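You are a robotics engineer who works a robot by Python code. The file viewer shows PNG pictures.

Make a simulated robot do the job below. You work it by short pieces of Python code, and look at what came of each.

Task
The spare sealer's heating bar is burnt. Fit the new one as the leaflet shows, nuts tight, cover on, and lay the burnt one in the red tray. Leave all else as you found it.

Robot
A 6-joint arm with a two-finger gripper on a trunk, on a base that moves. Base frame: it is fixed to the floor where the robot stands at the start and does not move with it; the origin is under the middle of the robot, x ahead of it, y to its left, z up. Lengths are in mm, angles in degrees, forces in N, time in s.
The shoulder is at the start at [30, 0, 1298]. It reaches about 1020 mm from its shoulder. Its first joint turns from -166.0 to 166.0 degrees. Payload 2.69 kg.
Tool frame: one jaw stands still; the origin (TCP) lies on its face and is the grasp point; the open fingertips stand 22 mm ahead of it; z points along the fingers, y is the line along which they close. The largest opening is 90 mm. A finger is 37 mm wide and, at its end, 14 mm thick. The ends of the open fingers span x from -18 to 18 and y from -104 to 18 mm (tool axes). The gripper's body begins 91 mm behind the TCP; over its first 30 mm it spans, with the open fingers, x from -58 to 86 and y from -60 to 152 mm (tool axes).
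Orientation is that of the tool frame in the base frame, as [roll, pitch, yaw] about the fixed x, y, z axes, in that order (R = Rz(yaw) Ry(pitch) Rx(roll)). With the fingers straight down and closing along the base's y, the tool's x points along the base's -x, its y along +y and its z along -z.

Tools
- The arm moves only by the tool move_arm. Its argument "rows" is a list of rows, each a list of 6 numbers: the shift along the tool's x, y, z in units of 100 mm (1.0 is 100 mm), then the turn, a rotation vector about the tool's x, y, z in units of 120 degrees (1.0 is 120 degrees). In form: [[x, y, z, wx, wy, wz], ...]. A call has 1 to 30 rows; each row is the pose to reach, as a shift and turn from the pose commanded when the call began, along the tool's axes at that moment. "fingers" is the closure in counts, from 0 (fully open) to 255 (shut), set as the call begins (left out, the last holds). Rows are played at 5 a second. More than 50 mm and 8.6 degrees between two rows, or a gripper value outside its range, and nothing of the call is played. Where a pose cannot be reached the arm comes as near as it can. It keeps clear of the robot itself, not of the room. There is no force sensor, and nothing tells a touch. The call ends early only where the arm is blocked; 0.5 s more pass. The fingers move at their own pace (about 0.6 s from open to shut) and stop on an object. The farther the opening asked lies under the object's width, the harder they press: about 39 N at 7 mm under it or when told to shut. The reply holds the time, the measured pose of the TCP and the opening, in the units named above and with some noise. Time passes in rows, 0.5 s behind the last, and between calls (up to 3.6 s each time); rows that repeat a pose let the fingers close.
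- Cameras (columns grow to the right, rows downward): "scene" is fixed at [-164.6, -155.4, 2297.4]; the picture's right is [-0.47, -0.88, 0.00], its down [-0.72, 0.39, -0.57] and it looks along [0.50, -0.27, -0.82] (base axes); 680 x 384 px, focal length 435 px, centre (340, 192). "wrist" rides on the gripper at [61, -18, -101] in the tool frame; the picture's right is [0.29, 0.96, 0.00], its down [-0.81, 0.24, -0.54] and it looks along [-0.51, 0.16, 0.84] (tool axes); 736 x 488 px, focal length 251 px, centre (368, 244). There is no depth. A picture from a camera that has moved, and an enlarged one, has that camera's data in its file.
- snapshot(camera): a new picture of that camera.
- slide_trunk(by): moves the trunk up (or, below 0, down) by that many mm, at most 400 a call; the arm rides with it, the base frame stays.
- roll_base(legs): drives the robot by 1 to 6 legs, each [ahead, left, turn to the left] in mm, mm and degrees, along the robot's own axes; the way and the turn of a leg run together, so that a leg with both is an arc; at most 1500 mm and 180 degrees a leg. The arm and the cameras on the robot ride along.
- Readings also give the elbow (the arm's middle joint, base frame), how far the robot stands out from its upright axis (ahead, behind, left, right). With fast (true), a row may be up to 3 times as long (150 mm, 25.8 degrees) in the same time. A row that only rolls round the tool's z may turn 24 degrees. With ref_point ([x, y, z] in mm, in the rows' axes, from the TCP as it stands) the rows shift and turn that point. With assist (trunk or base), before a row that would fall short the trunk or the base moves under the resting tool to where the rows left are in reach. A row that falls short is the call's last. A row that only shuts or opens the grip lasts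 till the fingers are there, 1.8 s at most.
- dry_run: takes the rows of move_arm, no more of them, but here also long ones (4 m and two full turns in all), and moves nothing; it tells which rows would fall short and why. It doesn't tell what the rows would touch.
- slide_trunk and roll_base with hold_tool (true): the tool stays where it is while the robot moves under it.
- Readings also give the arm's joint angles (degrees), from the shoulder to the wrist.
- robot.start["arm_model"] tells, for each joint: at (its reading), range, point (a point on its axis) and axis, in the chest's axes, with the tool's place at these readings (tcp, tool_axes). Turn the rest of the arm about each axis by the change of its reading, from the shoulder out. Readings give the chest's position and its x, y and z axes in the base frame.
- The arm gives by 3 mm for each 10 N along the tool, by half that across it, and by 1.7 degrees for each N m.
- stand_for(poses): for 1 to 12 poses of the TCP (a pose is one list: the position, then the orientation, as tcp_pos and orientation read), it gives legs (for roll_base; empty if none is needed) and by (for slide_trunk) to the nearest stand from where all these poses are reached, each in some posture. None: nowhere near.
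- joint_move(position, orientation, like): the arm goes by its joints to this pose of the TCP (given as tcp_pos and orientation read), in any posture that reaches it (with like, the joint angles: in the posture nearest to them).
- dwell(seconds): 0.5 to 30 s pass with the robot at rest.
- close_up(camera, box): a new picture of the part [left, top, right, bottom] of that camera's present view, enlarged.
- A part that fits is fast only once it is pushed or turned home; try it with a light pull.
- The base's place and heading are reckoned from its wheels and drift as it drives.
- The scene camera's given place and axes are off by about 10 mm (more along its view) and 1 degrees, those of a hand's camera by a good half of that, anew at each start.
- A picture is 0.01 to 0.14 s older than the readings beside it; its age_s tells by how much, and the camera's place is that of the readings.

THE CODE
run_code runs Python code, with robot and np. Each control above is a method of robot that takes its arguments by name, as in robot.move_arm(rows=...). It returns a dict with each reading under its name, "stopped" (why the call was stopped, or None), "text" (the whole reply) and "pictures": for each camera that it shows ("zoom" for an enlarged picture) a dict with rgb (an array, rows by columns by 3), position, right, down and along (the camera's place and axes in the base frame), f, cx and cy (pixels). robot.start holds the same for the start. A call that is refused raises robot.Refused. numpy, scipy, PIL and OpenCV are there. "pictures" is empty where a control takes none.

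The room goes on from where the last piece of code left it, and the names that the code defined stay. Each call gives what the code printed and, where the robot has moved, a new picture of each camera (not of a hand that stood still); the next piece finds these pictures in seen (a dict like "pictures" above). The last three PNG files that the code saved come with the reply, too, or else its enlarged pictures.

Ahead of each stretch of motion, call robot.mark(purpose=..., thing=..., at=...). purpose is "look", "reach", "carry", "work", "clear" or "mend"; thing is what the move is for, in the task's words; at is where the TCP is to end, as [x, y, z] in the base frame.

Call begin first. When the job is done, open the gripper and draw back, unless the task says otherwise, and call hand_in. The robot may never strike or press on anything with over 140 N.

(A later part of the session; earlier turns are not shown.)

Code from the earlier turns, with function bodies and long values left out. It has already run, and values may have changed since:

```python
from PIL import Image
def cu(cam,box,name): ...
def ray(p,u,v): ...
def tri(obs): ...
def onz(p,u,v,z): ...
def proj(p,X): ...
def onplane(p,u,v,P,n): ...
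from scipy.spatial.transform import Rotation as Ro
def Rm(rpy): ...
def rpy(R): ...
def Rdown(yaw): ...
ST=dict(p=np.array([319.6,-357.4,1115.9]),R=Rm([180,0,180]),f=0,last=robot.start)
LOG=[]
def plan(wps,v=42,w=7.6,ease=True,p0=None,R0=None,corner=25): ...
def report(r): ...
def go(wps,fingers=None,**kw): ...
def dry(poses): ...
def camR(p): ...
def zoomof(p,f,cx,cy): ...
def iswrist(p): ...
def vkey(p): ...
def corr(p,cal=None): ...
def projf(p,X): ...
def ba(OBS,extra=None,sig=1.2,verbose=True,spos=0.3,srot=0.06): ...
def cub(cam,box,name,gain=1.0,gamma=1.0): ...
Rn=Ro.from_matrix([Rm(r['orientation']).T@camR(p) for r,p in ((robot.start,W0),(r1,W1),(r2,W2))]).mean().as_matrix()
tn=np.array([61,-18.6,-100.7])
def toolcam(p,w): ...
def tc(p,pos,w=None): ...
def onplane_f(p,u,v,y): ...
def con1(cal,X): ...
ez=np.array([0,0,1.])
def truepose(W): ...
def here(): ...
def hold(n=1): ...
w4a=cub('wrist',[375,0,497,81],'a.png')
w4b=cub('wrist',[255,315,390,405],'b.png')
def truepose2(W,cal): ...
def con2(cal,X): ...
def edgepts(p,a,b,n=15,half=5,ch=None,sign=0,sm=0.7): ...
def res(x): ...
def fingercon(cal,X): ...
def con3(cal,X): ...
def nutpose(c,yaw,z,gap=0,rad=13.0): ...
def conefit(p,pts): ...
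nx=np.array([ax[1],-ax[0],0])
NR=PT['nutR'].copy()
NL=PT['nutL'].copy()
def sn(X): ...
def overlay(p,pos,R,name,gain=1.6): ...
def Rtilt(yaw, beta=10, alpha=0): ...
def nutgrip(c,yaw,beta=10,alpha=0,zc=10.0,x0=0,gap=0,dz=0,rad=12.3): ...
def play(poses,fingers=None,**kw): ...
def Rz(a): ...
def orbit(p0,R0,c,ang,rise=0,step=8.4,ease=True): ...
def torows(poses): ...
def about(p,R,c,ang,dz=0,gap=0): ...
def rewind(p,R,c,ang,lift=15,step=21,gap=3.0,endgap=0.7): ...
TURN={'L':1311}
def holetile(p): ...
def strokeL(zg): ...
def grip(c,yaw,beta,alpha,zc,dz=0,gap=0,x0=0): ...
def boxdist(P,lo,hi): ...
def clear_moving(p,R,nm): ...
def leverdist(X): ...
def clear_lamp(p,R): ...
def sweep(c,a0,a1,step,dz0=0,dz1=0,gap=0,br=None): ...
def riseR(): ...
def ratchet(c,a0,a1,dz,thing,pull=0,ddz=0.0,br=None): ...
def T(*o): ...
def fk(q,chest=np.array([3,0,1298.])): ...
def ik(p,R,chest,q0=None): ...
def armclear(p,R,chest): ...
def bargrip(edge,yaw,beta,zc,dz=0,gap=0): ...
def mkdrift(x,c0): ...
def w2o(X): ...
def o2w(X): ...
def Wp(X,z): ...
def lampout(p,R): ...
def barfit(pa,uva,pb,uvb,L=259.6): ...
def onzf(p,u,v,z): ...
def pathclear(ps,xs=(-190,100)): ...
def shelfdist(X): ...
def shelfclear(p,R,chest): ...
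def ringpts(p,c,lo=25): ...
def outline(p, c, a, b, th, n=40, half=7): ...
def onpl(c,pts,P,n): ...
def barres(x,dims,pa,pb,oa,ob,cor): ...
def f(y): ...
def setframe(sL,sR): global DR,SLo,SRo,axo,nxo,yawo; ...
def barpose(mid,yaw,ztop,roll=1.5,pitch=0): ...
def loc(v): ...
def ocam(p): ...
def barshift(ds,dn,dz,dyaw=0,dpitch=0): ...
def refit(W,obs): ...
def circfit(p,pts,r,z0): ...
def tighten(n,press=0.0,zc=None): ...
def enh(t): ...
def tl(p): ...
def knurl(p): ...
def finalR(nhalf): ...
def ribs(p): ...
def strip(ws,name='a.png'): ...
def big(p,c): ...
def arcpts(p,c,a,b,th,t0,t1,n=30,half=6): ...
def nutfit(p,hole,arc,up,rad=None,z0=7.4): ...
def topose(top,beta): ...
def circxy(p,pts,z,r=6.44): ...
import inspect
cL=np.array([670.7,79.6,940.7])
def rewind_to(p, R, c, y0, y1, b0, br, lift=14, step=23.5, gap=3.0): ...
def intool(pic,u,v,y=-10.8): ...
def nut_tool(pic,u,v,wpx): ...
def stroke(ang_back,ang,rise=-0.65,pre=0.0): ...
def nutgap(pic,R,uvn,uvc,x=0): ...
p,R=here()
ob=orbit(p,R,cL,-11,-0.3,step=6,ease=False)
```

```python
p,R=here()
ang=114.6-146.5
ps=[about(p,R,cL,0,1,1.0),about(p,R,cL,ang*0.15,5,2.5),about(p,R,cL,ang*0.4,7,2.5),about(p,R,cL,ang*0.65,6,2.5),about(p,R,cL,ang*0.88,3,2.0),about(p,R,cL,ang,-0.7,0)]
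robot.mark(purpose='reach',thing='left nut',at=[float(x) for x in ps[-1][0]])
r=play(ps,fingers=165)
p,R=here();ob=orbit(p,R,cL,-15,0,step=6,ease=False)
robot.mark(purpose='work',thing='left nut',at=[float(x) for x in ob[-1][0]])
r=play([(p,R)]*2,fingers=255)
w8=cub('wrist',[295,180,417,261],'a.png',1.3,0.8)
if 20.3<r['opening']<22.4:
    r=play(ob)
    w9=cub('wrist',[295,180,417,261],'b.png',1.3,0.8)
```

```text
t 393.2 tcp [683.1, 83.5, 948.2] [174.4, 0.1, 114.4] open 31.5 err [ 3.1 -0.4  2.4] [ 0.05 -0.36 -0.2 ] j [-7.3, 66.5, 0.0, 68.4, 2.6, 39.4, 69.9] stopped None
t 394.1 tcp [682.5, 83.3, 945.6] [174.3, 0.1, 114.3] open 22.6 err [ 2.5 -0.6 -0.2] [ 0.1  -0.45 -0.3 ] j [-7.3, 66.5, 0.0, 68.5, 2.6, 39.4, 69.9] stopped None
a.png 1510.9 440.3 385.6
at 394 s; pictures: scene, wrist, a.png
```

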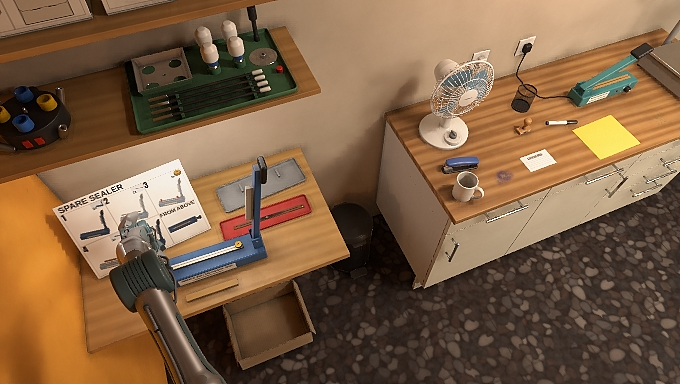

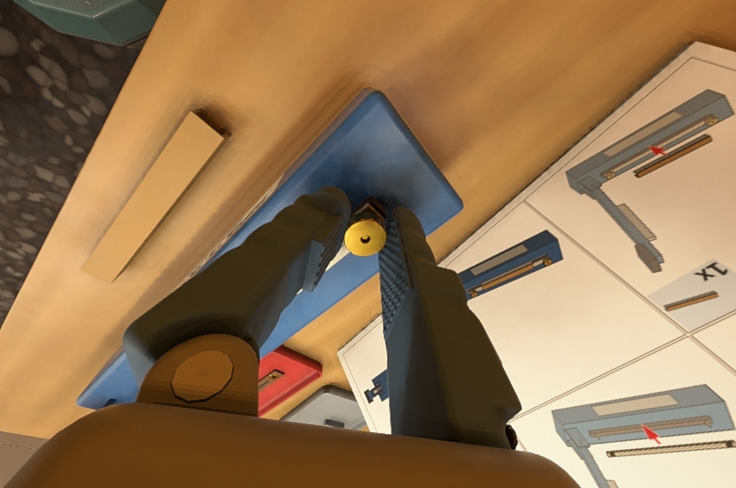

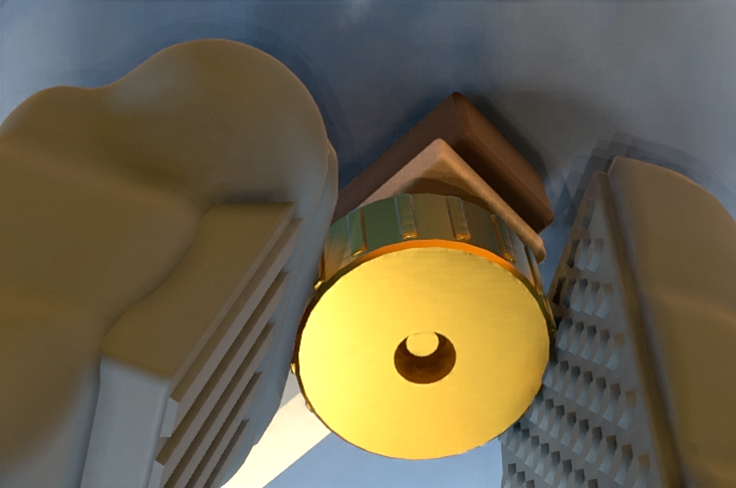

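```python
p,R=here();ob=orbit(p,R,cL,-30,0.3,step=6,ease=False)
robot.mark(purpose='work',thing='left nut',at=[float(x) for x in ob[-1][0]])
r=play(ob)
w9=cub('wrist',[295,180,417,261],'a.png',1.3,0.8)
```

```text
t 395.7 tcp [682.6, 78.9, 945.3] [174.8, -0.1, 85.3] open 21.3 err [ 1.7  0.3 -0.8] [0.1  0.04 0.7 ] j [-7.8, 66.6, 0.0, 68.2, -1.5, 39.9, 102.6] stopped None
a.png 1510.9 440.3 385.6
at 396 s; pictures: scene, wrist, a.png
```

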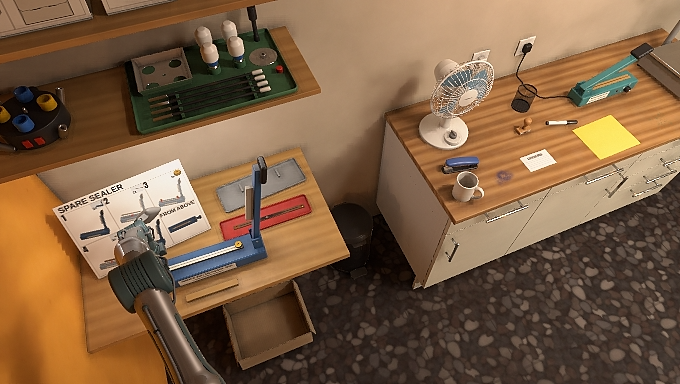

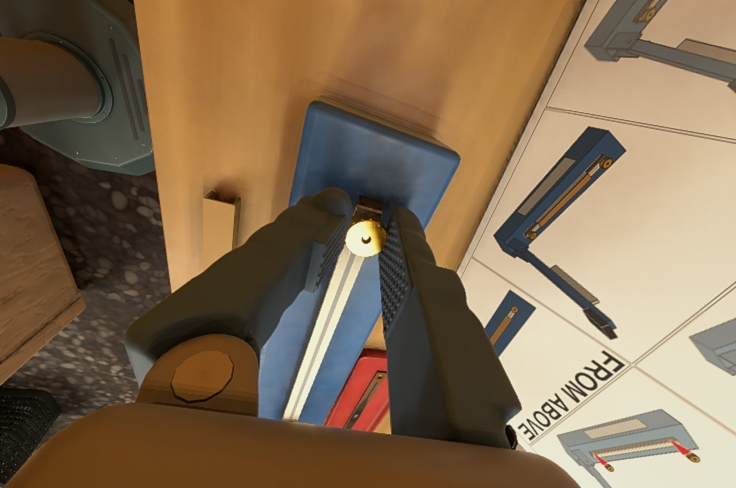

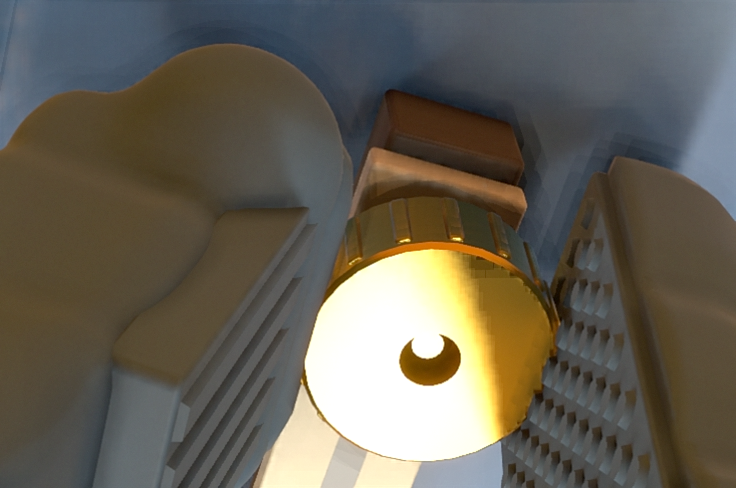

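```python
p,R=here();ob=orbit(p,R,cL,-10,0,step=5,ease=False)
robot.mark(purpose='work',thing='left nut',at=[float(x) for x in ob[-1][0]])
r=play(ob)
w10=cub('wrist',[295,180,417,261],'a.png',1.3,0.8)
s=cub('scene',[148,228,268,310],'c.png',1.2,0.9)
```

```text
t 396.5 tcp [683.7, 77.0, 947.2] [174.7, -0.2, 75.1] open 22.1 err [3.1 0.1 1.1] [ 0.18 -0.1   0.5 ] j [-7.9, 66.7, 0.0, 67.9, -2.7, 40.4, 113.7] stopped None
a.png 1510.9 440.3 385.6
c.png 2038.7 958.1 -168.6
at 396 s; pictures: scene, wrist, a.png, c.png
```

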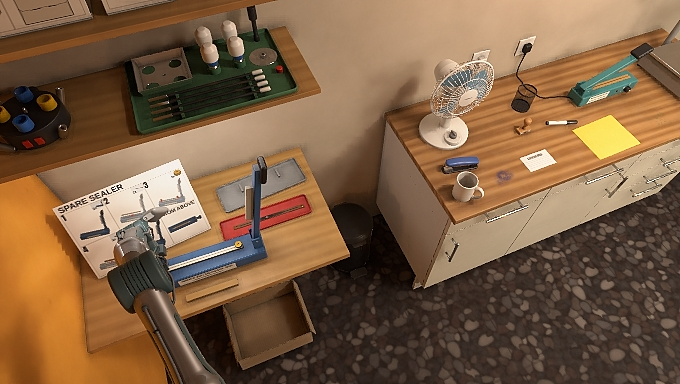

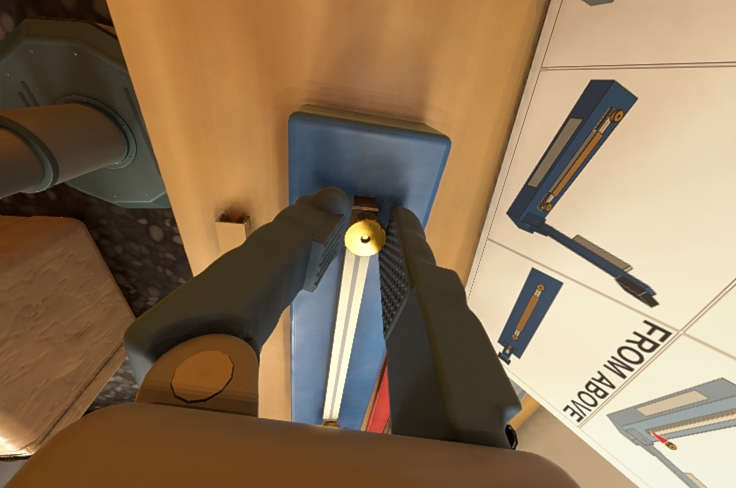

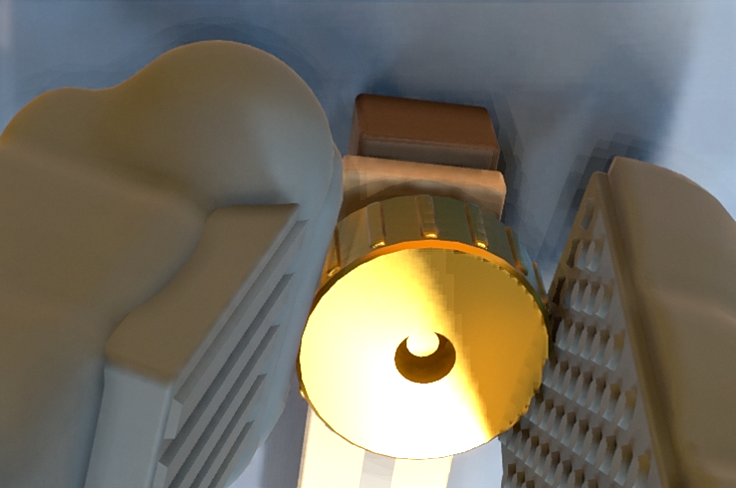

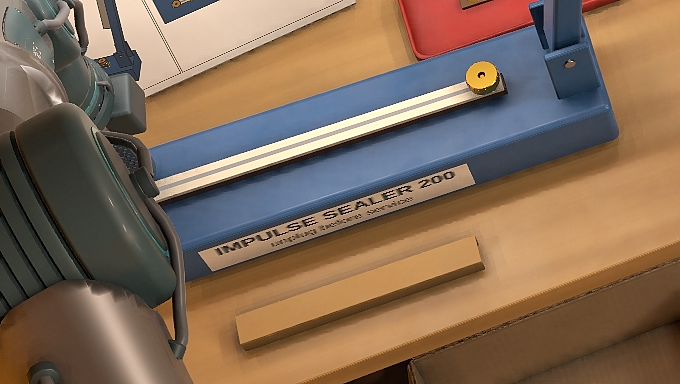

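```python
sc=cub('scene',[178,272,246,310],'c.png',1.2,0.9)
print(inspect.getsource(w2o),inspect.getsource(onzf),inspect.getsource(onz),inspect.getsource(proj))
print(w2o(np.array([564.0,-32.5,871.7])),w2o(np.array([664.3,-45.8,932.2])),SLo,SRo,NL,NR,yawo,axo,nxo)
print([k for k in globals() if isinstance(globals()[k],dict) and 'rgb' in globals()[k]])
```

```text
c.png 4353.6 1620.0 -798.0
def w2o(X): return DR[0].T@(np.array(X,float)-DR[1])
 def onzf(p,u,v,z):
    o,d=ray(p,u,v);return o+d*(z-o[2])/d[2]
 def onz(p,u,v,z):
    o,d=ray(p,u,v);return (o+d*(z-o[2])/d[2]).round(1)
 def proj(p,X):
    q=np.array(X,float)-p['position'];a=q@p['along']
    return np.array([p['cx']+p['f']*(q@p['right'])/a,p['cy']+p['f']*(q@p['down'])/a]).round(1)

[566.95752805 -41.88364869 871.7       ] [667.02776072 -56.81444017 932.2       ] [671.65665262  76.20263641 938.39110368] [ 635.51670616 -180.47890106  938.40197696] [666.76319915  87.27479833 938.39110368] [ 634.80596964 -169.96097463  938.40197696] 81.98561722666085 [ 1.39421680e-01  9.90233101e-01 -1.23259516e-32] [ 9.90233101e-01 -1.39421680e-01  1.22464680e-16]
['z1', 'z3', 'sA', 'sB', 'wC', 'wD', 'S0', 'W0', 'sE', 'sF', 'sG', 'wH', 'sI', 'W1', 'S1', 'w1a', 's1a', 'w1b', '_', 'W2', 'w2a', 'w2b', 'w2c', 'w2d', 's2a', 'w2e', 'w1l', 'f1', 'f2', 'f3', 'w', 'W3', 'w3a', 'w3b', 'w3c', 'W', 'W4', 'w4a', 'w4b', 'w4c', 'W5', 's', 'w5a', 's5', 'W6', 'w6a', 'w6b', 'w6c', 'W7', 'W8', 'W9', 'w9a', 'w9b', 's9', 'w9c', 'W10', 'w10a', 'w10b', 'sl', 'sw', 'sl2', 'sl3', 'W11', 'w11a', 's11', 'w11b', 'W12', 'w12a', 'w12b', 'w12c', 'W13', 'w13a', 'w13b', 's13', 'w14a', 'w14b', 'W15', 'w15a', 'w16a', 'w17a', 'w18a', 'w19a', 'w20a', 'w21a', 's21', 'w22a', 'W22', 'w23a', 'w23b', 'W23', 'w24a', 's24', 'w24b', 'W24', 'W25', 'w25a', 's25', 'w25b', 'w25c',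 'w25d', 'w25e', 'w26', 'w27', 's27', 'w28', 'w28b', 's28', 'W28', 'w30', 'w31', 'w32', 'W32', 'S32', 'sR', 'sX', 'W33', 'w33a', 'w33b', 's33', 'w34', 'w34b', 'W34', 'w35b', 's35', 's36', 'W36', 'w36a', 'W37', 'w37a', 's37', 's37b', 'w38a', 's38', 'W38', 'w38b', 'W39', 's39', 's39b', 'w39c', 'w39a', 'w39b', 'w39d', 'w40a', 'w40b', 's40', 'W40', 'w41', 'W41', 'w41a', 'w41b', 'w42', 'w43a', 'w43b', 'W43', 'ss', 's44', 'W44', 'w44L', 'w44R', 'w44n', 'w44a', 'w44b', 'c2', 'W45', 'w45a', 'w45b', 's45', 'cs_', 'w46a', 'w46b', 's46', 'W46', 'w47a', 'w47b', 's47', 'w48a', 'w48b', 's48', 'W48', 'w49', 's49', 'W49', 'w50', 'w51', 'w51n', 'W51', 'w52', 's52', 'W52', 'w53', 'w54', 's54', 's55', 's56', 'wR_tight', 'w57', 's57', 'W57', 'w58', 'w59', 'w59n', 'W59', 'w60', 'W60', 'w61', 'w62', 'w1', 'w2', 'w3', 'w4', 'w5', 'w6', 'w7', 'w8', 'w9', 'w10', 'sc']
at 396 s; pictures: c.png
```

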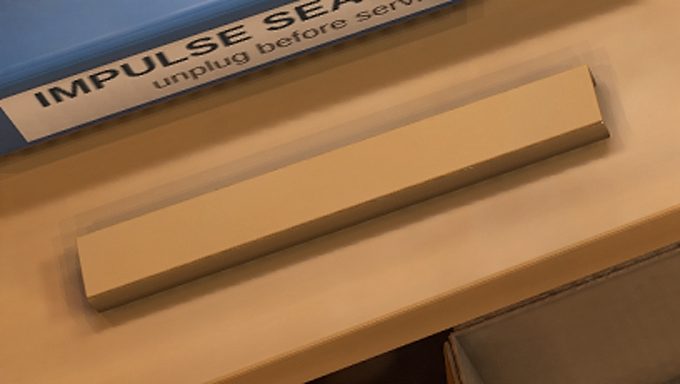

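```python
q=corr(sc)
cs=[onzf(q,*uv,864.7) for uv in [(76.5,238),(86.5,297.5),(602,121),(587.5,65)]]
cs=np.array(cs);print(cs.round(1))
cc=cs.mean(0);d=(cs[0]+cs[1])/2-(cs[2]+cs[3])/2
print(cc,np.linalg.norm(d),np.degrees(np.arctan2(d[1],d[0])),np.linalg.norm(cs[0]-cs[1]),np.linalg.norm(cs[2]-cs[3]))
print('odom',w2o(cc),w2o(cc+11.1*nx))
# check of the scene calibration on the right nut
sn=cub('scene',[226,236,250,252],'d.png',1.0,1.0)
print(proj(corr(sn),NR))
print('mid',(SLo+SRo)/2,(SLo+SRo)/2+11.1*nxo)
print(here())
```

```text
[[ 574.9   58.5  864.7]
 [ 552.6   61.7  864.7]
 [ 530.6 -116.3  864.7]
 [ 552.7 -119.1  864.7]]
[552.67148748 -28.77434073 864.7       ] 179.1413662684103 82.91963988369942 22.505197421085143 22.321991888129773
odom [555.69115773 -37.97409213 864.7       ] [566.68274515 -39.52167278 864.7       ]
d.png 6965.7 1972.0 -640.0
[342.9 194.1]
mid [653.58667939 -52.13813233 938.39654032] [664.57826682 -53.68571298 938.39654032]
(array([680.60775995,  76.87094823, 946.12547427]), array([[ 0.26555612,  0.96005095,  0.08821629],
       [ 0.9640954 , -0.26444209, -0.02429881],
       [ 0.        ,  0.09150162, -0.99580493]]))
at 396 s; pictures: d.png
```

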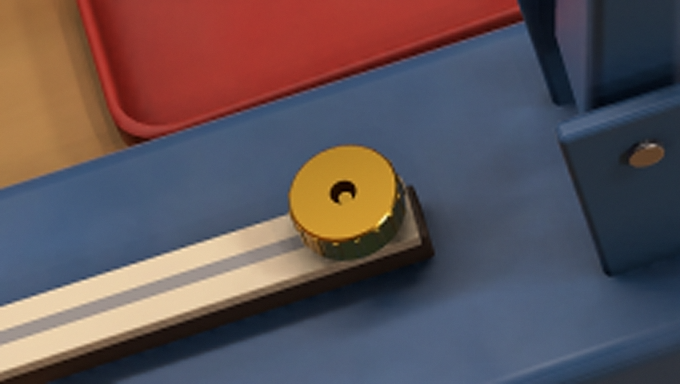

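```python
p,R=here()
Rc=Rdown(yawo);Gc=np.array([564.9,-40.2,871.0])
hov=Gc+nxo*4+ez*28
robot.mark(purpose='reach',thing='cover',at=[float(x) for x in Gc])
a=about(p,R,cL,0,0.5,1.2)
ps=[a]+plan([(a[0]+ez*26+nxo*1.5,R),(hov+ez*58,Rc),(hov,Rc)],p0=a[0],R0=R,corner=22)
for x,_ in ps: print(x.round(1))
r=play(ps,fingers=158)
Wc=robot.snapshot(camera='wrist')['pictures']['wrist']
wc=cub('wrist',[250,90,500,330],'a.png',1.2,0.9)
```

```text
[681.8  76.6 946.6]
[682.1  75.6 966.1]
[658.2  50.7 969.2]
[629.3  21.2 965.3]
[600.5  -8.3 961.3]
[574.3 -35.2 954.1]
[568.9 -40.8 919.7]
[568.9 -40.8 899. ]
t 399.0 tcp [571.4, -42.8, 900.4] [179.6, -0.2, 82.1] open 34.0 err [ 2.5 -2.   1.4] [ 0.14 -0.42  0.11] j [3.1, 62.1, 0.0, 90.0, 0.2, 27.3, 93.6] stopped None
a.png 509.9 353.8 313.1
at 399 s; pictures: scene, wrist, a.png
```

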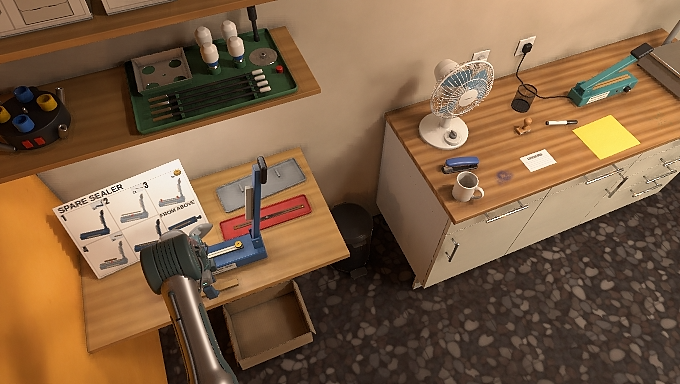

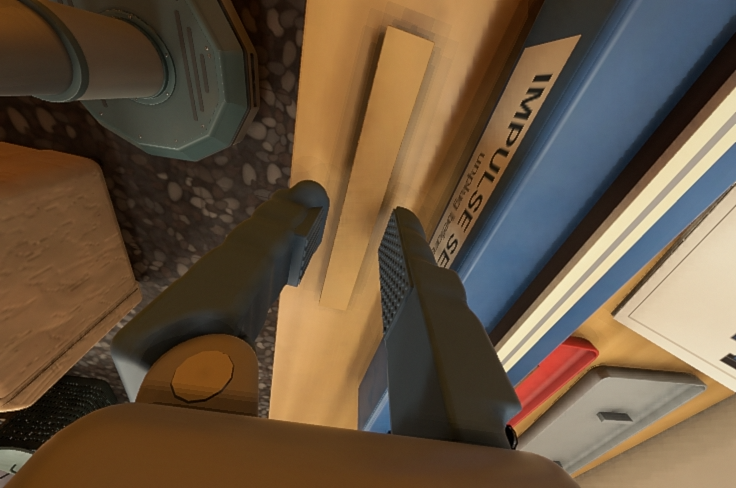

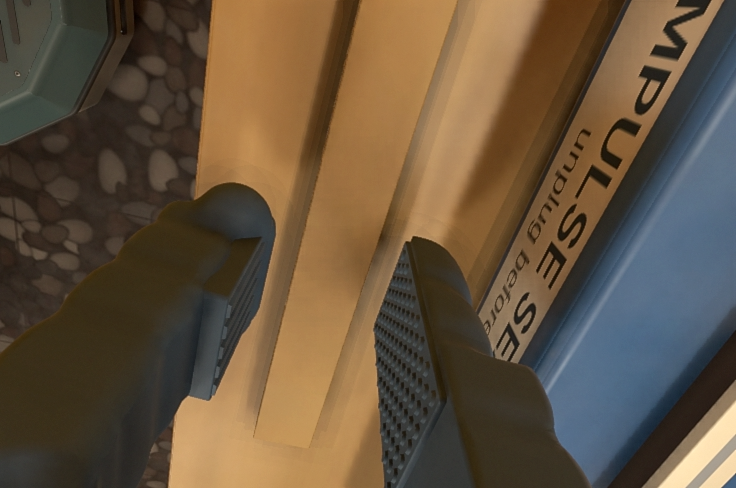

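```python
wa=cub('wrist',[365,10,455,70],'a.png',1.2,0.9)
wb=cub('wrist',[300,275,375,325],'b.png',1.2,0.9)
print(truepose(Wc)[0], Ro.from_matrix(truepose(Wc)[1]).as_euler('xyz',degrees=True))
```

```text
a.png 2039.7 26.4 1903.2
b.png 2447.6 665.7 -302.6
[570.86412326 -42.69794301 899.83110362] [ 1.79690520e+02 -1.60830441e-01  8.19607677e+01]
at 399 s; pictures: a.png, b.png
```

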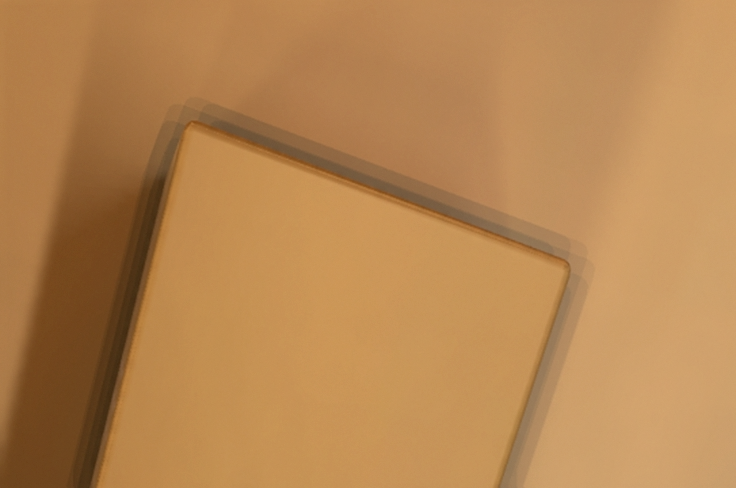

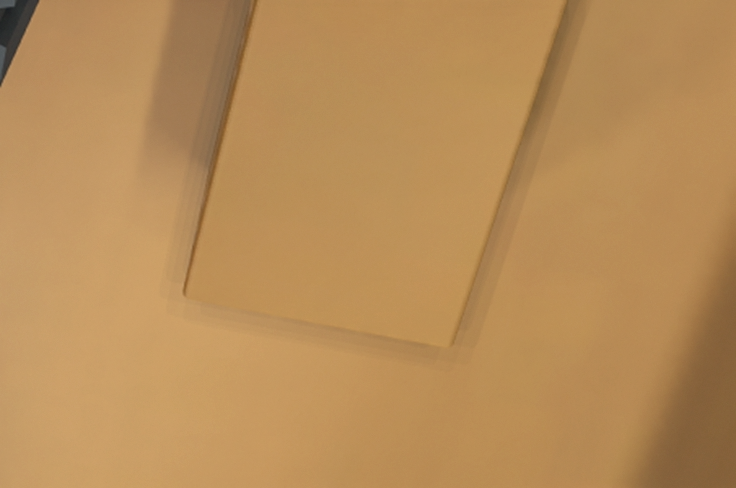

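```python
P=[onzf(corr(wa),188,119,864.7),onzf(corr(wa),572,263,864.7),onzf(corr(wb),453,348,864.7),onzf(corr(wb),183,295,864.7)]
P=np.array(P);print(P.round(1))
tp,tR=truepose(wa)
print(((P-tp)@tR).round(1))
d=(P[0]+P[1]-P[2]-P[3])/2;print(np.linalg.norm(d),np.degrees(np.arctan2(d[1],d[0])),P.mean(0))
print(tp)
```

```text
[[ 556.8   52.6  864.7]
 [ 579.3   49.6  864.7]
 [ 555.3 -128.9  864.7]
 [ 532.6 -125.6  864.7]]
[[ 92.3 -27.5  35.2]
 [ 92.5  -4.7  35.4]
 [-87.6  -3.5  34.9]
 [-87.5 -26.5  34.7]]
179.96147851320234 82.3148269138711 [556.00838818 -38.06249223 864.7       ]
[570.86412326 -42.69794301 899.83110362]
at 399 s; pictures: none, as the robot has not moved
```

```python
p,R=here()
Rc=Rdown(yawo+0.25)
g=p+axo*2.0-nxo*3.6;g[2]=871.2
robot.mark(purpose='reach',thing='cover',at=[float(x) for x in g])
ps=[(p+axo*1.0-nxo*0.8-ez*12,Rc),(g+nxo*2+ez*4,Rc),(g,Rc)]
r=play(ps)
r=play(hold(2),fingers=255)
Wd=robot.snapshot(camera='wrist')['pictures']['wrist']
wd=cub('wrist',[250,90,500,330],'a.png',1.2,0.9)
```

```text
t 399.9 tcp [568.5, -39.5, 873.0] [179.7, 0.0, 82.0] open 34.0 err [ 2.9 -1.2  1.8] [-0.04 -0.3  -0.24] j [2.7, 65.2, 0.0, 88.7, 0.2, 25.5, 93.9] stopped None
t 400.9 tcp [568.7, -39.3, 872.8] [179.7, 0.0, 82.0] open 21.6 err [ 3.1 -1.   1.6] [-0.04 -0.3  -0.24] j [2.7, 65.3, 0.0, 88.6, 0.2, 25.6, 94.0] stopped None
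a.png 509.9 353.8 313.1
at 401 s; pictures: scene, wrist, a.png
```

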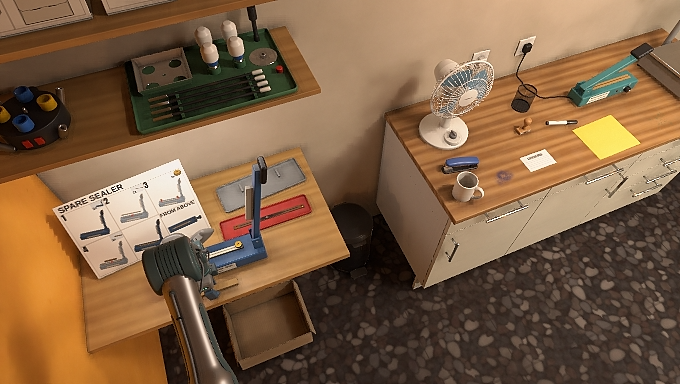

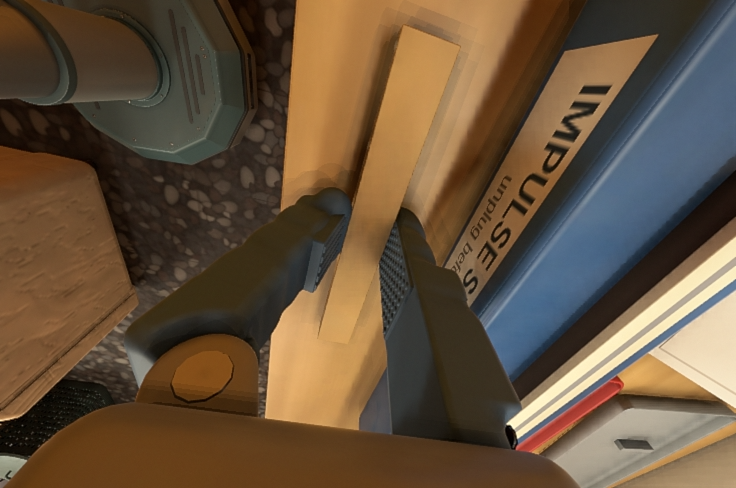

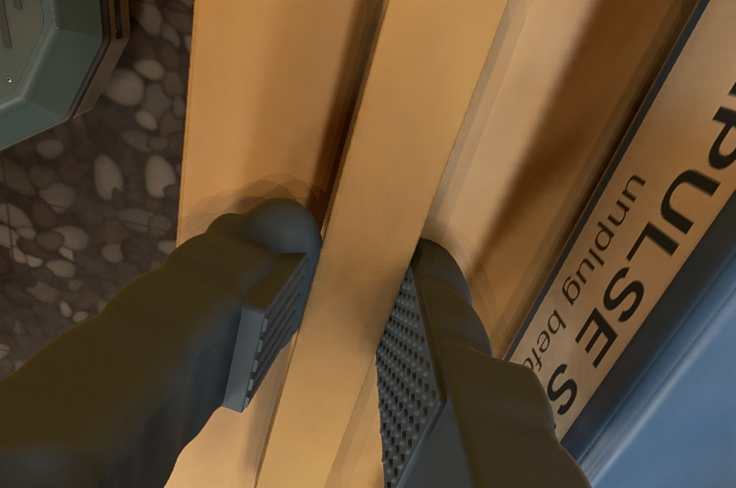

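```python
p,R=here()
Tc=np.array([663.8,-53.5,952.5])
robot.mark(purpose='carry',thing='cover',at=[663.8,-53.5,933.0])
ps=plan([(p+ez*98,R),(Tc+ez*19,R),(Tc,R)],corner=32,v=38)
for x,_ in ps: print(x.round(1))
r=play(ps)
We=robot.snapshot(camera='wrist')['pictures']['wrist']
wa=cub('wrist',[375,0,505,86],'a.png',1.2,0.9)
wb=cub('wrist',[280,300,380,366],'b.png',1.2,0.9)
```

```text
[565.6 -38.3 889.2]
[565.6 -38.3 925.3]
[570.1 -39.  956.9]
[593.6 -42.6 969.7]
[629.1 -48.1 970.7]
[661.9 -53.2 968.6]
[663.8 -53.5 952.5]
t 402.8 tcp [667.1, -54.6, 954.3] [179.7, 0.0, 82.0] open 21.6 err [ 3.3 -1.1  1.8] [-0.04 -0.3  -0.24] j [3.5, 66.0, 0.0, 68.0, 0.2, 45.5, 93.3] stopped None
a.png 1419.8 -39.6 1381.4
b.png 1845.8 647.7 -411.0
at 403 s; pictures: scene, wrist, a.png, b.png
```

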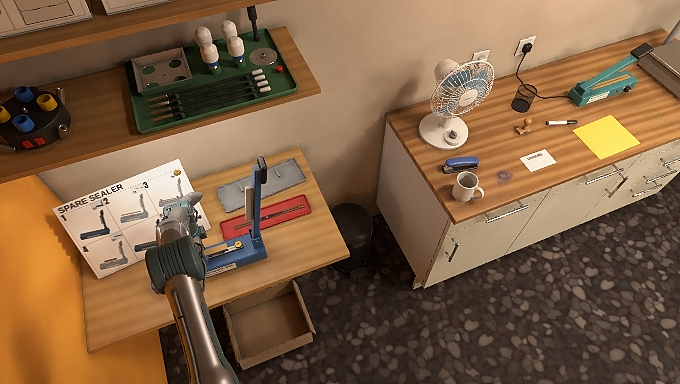

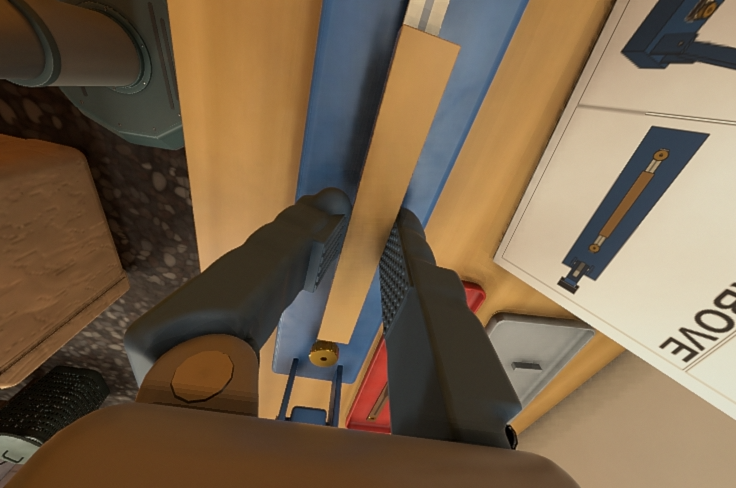

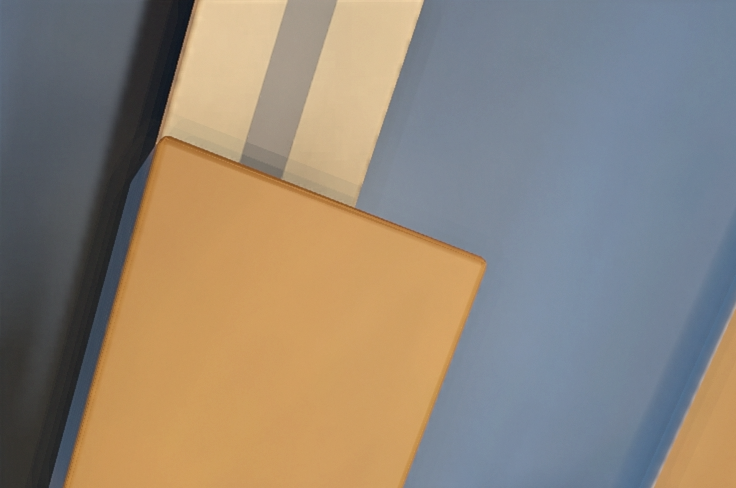

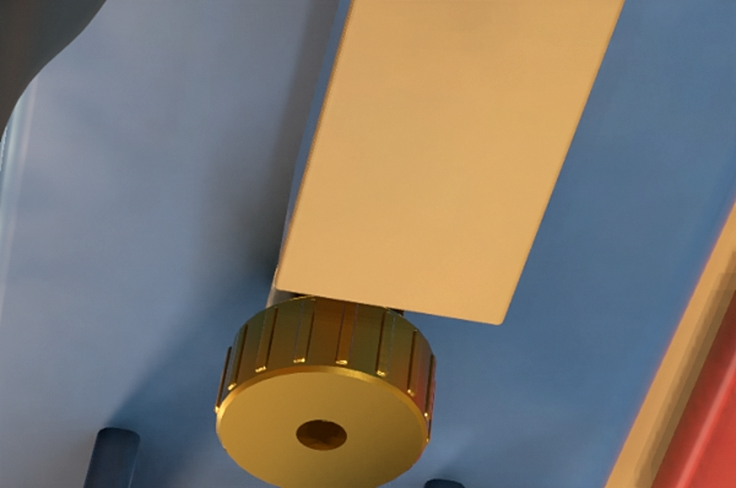

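```python
tp,tR=truepose(wa);print(tp,Ro.from_matrix(tR).as_euler('xyz',degrees=True))
def onzt(pic,u,v,zt):
    o,d=intool(pic,u,v);return o+d*(zt-o[2])/d[2]
for zt in (7.6,8.2):
    C=np.array([onzt(wa,161,134,zt),onzt(wa,488,260,zt),onzt(wb,502,326,zt),onzt(wb,275,289,zt)]);print(C.round(1))
Cw=tp+C@tR.T
print(Cw.round(1))
bl=[onzf(corr(wa),*uv,924.5) for uv in [(195,0),(157,140),(424,0),(356,205),(288,0),(241,160),(336,0),(283,178)]]
bl=np.array(bl);print((bl@nxo).round(1),(bl@axo).round(1))
nr=onzf(corr(wb),321.5,435,938.4);print('nutR',nr,nr@nxo,nr@axo)
print('cover n',(Cw@nxo).round(1),'a',(Cw@axo).round(1))
print('left: cover',(Cw[:2]@nxo).mean(),'bar',(bl[:4]@nxo).mean(),(bl[4:]@nxo).mean(),' right: cover',(Cw[2:]@nxo).mean(),'nut',nr@nxo)
print('along: cover mid',(Cw@axo).mean(),'bar mid',nr@axo+129.6)
```

```text
[666.40864613 -54.47289926 954.4097564 ] [ 1.79702941e+02 -1.77064595e-01  8.19261927e+01]
[[ 89.3 -22.7   7.6]
 [ 89.4   0.3   7.6]
 [-92.6   1.2   7.6]
 [-93.1 -21.9   7.6]]
[[ 89.5 -22.6   8.2]
 [ 89.5   0.5   8.2]
 [-93.4   1.3   8.2]
 [-93.9 -21.9   8.2]]
[[ 656.6   37.3  946.4]
 [ 679.5   34.1  946.5]
 [ 654.6 -147.1  945.9]
 [ 631.6 -144.4  945.8]]
[646.3 646.3 662.4 662.4 652.8 652.9 656.2 656.4] [140.4 132.2 145.  132.9 142.2 132.9 143.2 132.8]
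nutR [ 636.8477759  -179.21077017  938.4       ] 655.6136149463267 -88.6700497007532
cover n [645.  668.1 668.8 645.6] a [128.5 128.5 -54.4 -54.9]
left: cover 656.5448630989034 bar 654.345135709305 654.5563127273008  right: cover 657.1720866572375 nut 655.6136149463267
along: cover mid 36.92015359708869 bar mid 40.9299502992468
at 403 s; pictures: none, as the robot has not moved
```

```python
p,R=here()
R2=Rz(0.12)@R
q=p-nxo*2.0+axo*3.5-ez*4.0
r=play([(q,R2)])
wa=cub('wrist',[375,0,505,86],'a.png',1.2,0.9)
wb=cub('wrist',[280,300,380,366],'b.png',1.2,0.9)
```

```text
t 403.8 tcp [665.4, -51.1, 949.3] [179.7, -0.2, 82.5] open 21.6 err [ 3.1 -1.3  0.8] [ 0.16 -0.32  0.14] j [3.2, 66.2, 0.0, 68.5, 0.2, 44.8, 93.1] stopped None
a.png 1419.8 -39.6 1381.4
b.png 1845.8 647.7 -411.0
at 404 s; pictures: scene, wrist, a.png, b.png
```

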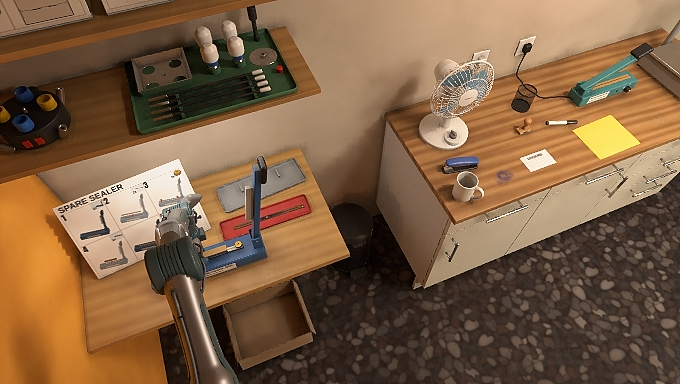

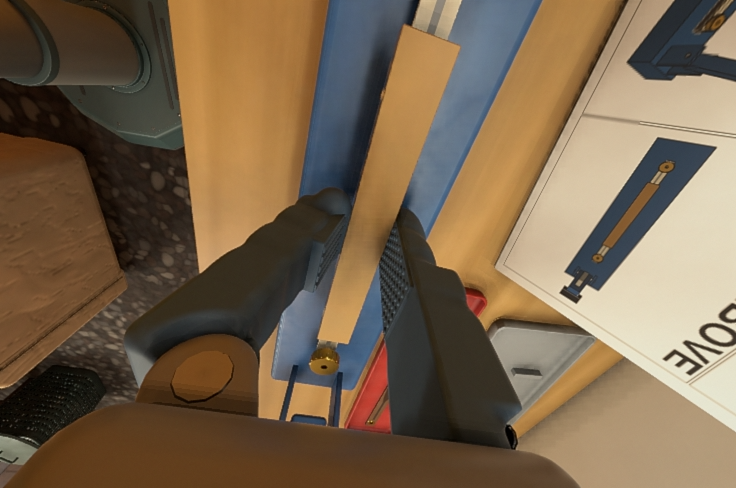

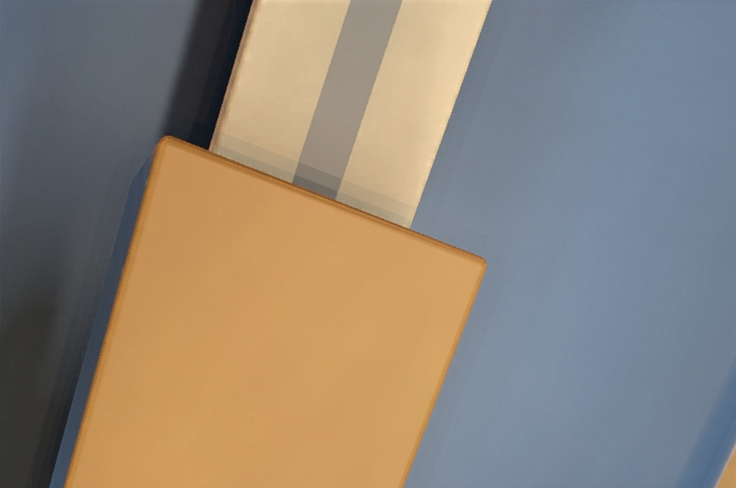

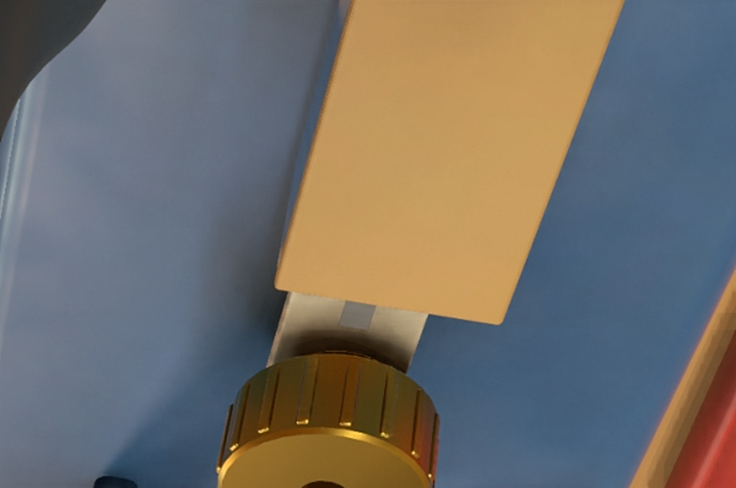

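```python
tp,tR=truepose(wa);print(tp,Ro.from_matrix(tR).as_euler('xyz',degrees=True))
zt=7.0
C=np.array([onzt(wa,161,134,zt),onzt(wa,488,260,zt),onzt(wb,502,326,zt),onzt(wb,275,289,zt)]);Cw=tp+C@tR.T
bl=np.array([onzf(corr(wa),*uv,924.5) for uv in [(252,0),(209,150),(493,0),(411,227),(350,0),(293,180),(402,0),(336,198)]])
br=np.array([onzf(corr(wb),*uv,924.5) for uv in [(288,293),(268,362),(429,316),(407,370),(346,302),(376,306)]])
print((bl@nxo).round(1),(br@nxo).round(1))
print('left',(Cw[:2]@nxo).mean()-(bl@nxo).mean(),'right',(Cw[2:]@nxo).mean()-(br@nxo).mean(),Cw[:,2].round(1))
```

```text
[662.97158596 -51.02822225 948.50397828] [ 1.79713399e+02 -8.49397918e-02  8.24764358e+01]
[644.8 645.  661.  661.1 651.4 651.5 654.9 655. ] [645.5 645.5 661.7 661.4 652.1 655.5]
left -1.4784106266934032 right 0.3486373849194706 [941.5 941.6 941.4 941.3]
at 404 s; pictures: none, as the robot has not moved
```

```python
p,R=here()
R2=Rdown(81.95)
q=p+nxo*0.5
r=play([(q-ez*0.5,R2),(q-ez*3.5,R2),(q-ez*7.5,R2)])
wa=cub('wrist',[375,0,505,86],'a.png',1.2,0.9)
wb=cub('wrist',[280,300,380,366],'b.png',1.2,0.9)
```

```text
t 404.8 tcp [665.1, -50.8, 942.5] [179.8, -0.2, 82.1] open 21.6 err [ 2.3 -1.   1.5] [ 0.17 -0.23  0.15] j [3.2, 67.0, 0.0, 67.9, 0.2, 44.6, 93.5] stopped None
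a.png 1419.8 -39.6 1381.4
b.png 1845.8 647.7 -411.0
at 405 s; pictures: scene, wrist, a.png, b.png
```

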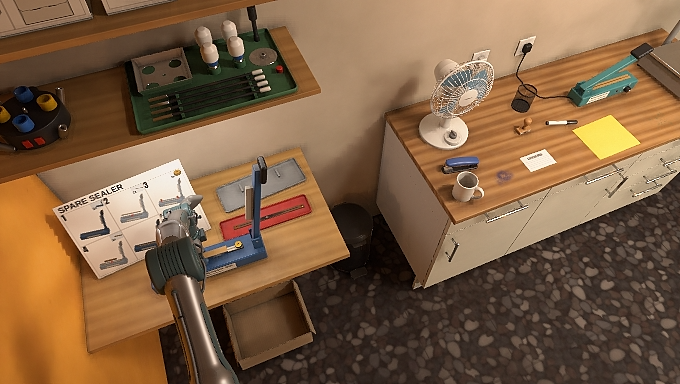

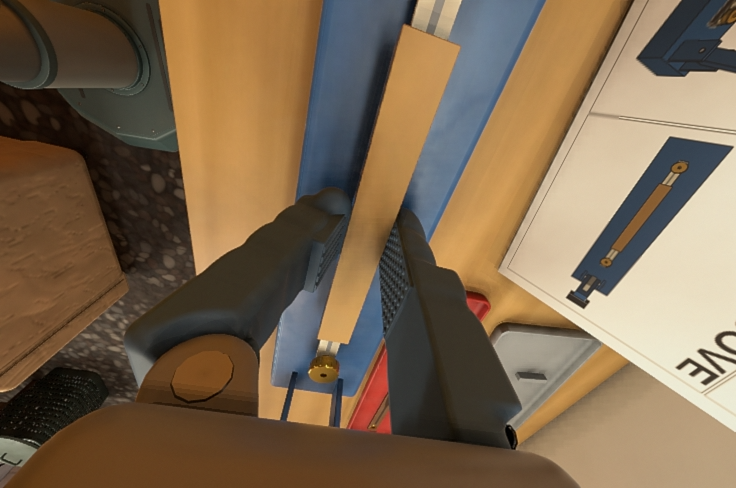

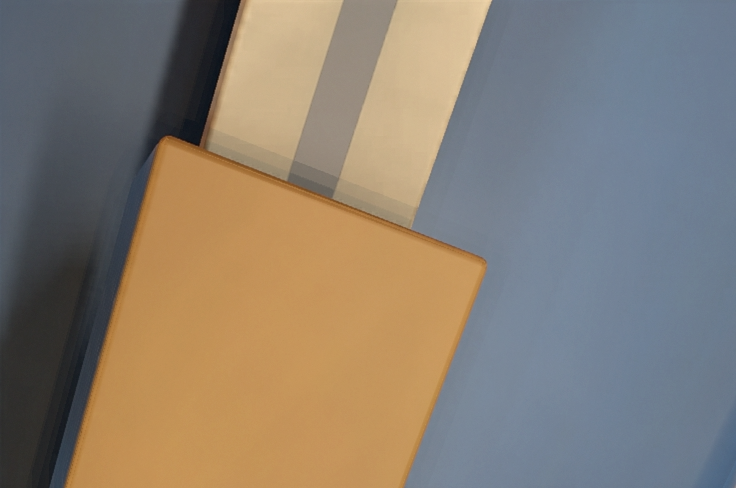

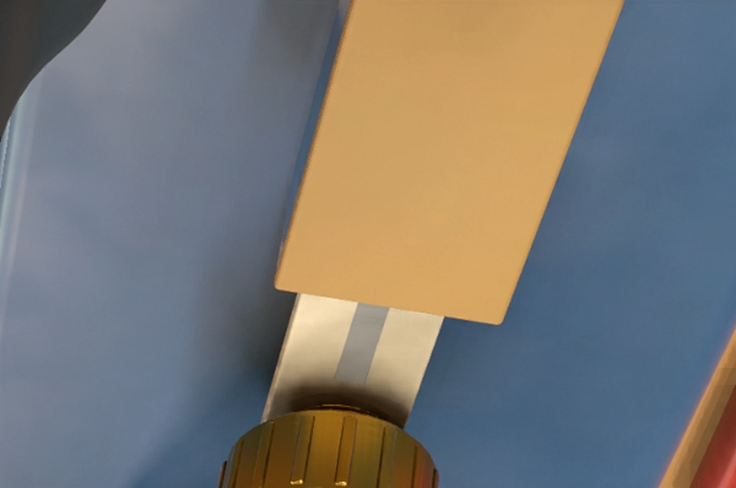

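```python
p,R=here()
q=p.copy();q[2]=929.5
robot.mark(purpose='work',thing='cover',at=[float(q[0]),float(q[1]),933.0])
r=play([(p-ez*5,R),(p-ez*9,R),(q,R)])
wa=cub('wrist',[375,0,505,86],'a.png',1.2,0.9)
wb=cub('wrist',[280,300,380,366],'b.png',1.2,0.9)
```

```text
t 405.6 tcp [665.2, -50.2, 932.3] [179.7, -0.2, 82.1] open 21.6 err [ 2.4 -0.4  2.8] [ 0.16 -0.32  0.15] j [3.1, 68.1, 0.0, 67.3, 0.1, 44.1, 93.7] stopped None
a.png 1419.8 -39.6 1381.4
b.png 1845.8 647.7 -411.0
at 406 s; pictures: scene, wrist, a.png, b.png
```

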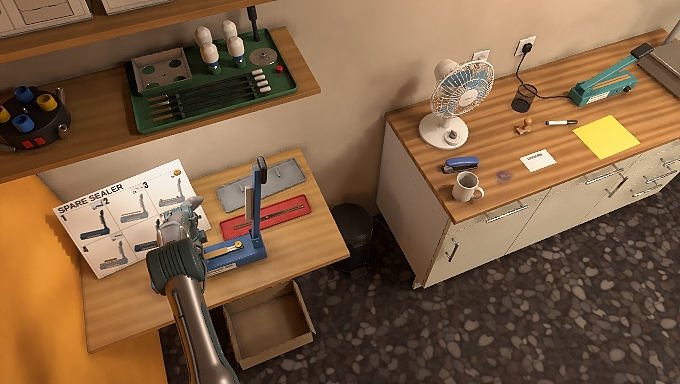

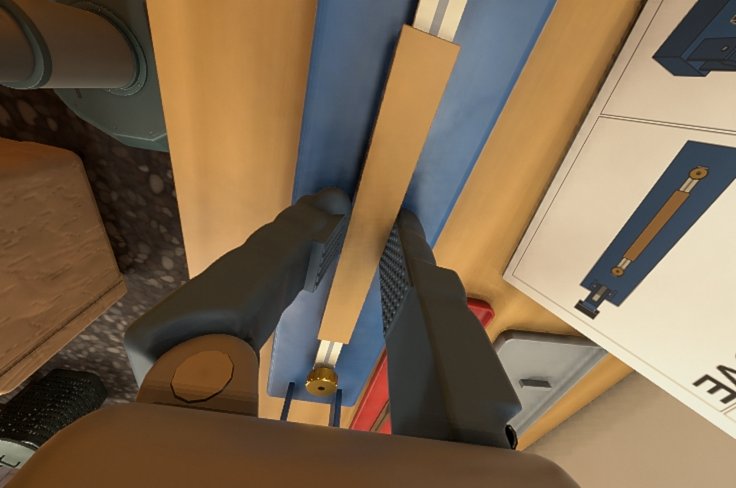

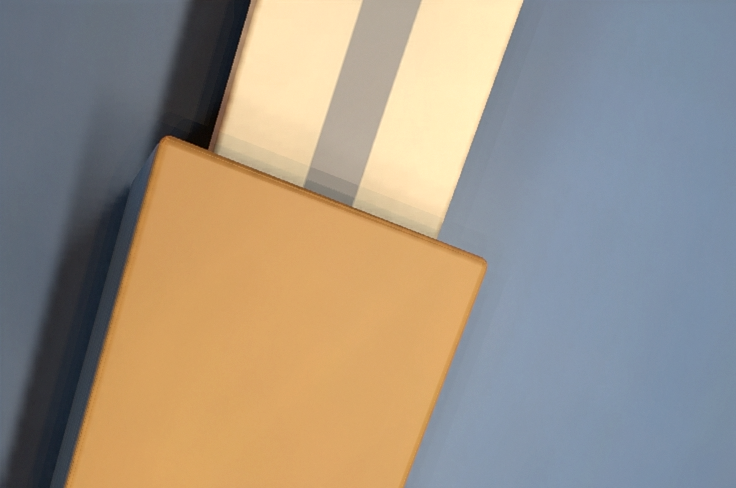

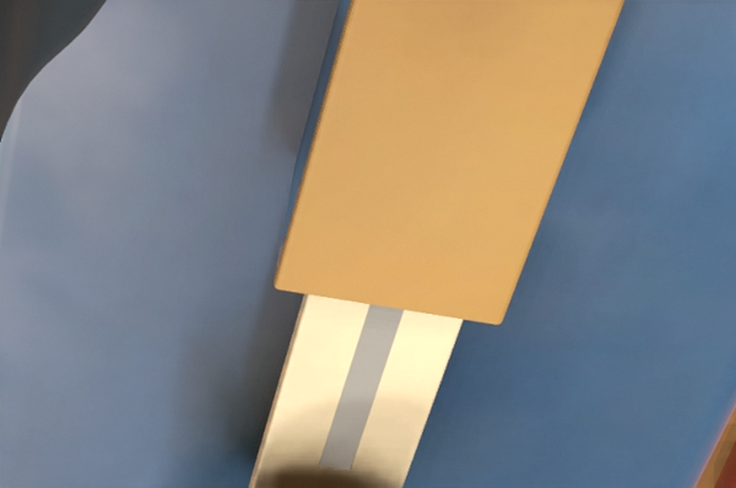

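```python
for k,v in list(globals().items()):
    if isinstance(v,dict) and 'rgb' in v and 'position' in v and k[0] in 'wW' and iswrist(v):
        R_=camR(v)@Rn.T;t_=np.array(v['position'])-R_@tn
        if abs(t_[1]+42)<14 and 550<t_[0]<680: print(k,t_.round(1),round(v['f']),v['cx'],v['cy'])
```

```text
W2 [ 659.3  -43.8 1031.7] 251 368.0 244.0
w2a [ 659.3  -43.8 1031.7] 1224 163.0 1190.7
w2b [ 659.3  -43.8 1031.7] 874 465.6 13.9
w2c [ 659.3  -43.8 1031.7] 874 -92.1 118.5
w2d [ 659.3  -43.8 1031.7] 644 439.9 215.7
w2e [ 659.3  -43.8 1031.7] 720 -183.2 442.1
W3 [663.7 -46.  955.2] 251 368.0 244.0
w3a [663.7 -46.  955.2] 1511 78.8 1470.0
w3b [663.7 -46.  955.2] 1360 560.5 -276.5
w3c [663.7 -46.  955.2] 1020 420.9 300.9
W4 [663.7 -46.7 932.8] 251 368.0 244.0
w4a [663.7 -46.7 932.8] 1511 -41.7 1470.0
w4b [663.7 -46.7 932.8] 1360 614.7 -385.0
w4c [663.7 -46.7 932.8] 1224 382.6 336.7
W5 [662.7 -45.6 961.3] 251 368.0 244.0
w5a [662.7 -45.6 961.3] 1020 -270.5 -65.1
W6 [563.8 -33.1 872. ] 251 368.0 244.0
w6a [563.8 -33.1 872. ] 1224 -886.2 1190.7
w6b [563.8 -33.1 872. ] 680 -261.7 65.1
w6c [563.8 -33.1 872. ] 1224 382.6 336.7
W7 [563.5 -32.6 871.5] 251 368.0 244.0
W8 [563.3 -34.2 871.1] 251 368.0 244.0
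Wc [570.9 -42.7 899.8] 251 368.0 244.0
wc [570.9 -42.7 899.8] 510 353.8 313.1
wa [664.8 -51.9 932. ] 1420 -39.6 1381.4
wb [664.8 -51.9 932. ] 1846 647.7 -411.0
Wd [568.  -39.2 871.4] 251 368.0 244.0
wd [568.  -39.2 871.4] 510 353.8 313.1
We [666.4 -54.5 954.4] 251 368.0 244.0
at 406 s; pictures: none, as the robot has not moved
```

```python
def rewarp(src,ref):
    # resample src (same camera) into the pixel grid of ref
    H,Wd_=ref['rgb'].shape[:2];u,v=np.meshgrid(np.arange(Wd_)+.5,np.arange(H)+.5)
    us=(u-ref['cx'])/ref['f']*src['f']+src['cx']-.5;vs=(v-ref['cy'])/ref['f']*src['f']+src['cy']-.5
    import cv2
    return cv2.remap(src['rgb'],us.astype(np.float32),vs.astype(np.float32),cv2.INTER_CUBIC)
Image.fromarray(np.hstack([rewarp(w4a,wa),wa['rgb']])).save('a.png')
Image.fromarray(np.hstack([rewarp(w4b,wb),wb['rgb']])).save('b.png')
```

```text
at 406 s; pictures: a.png, b.png
```

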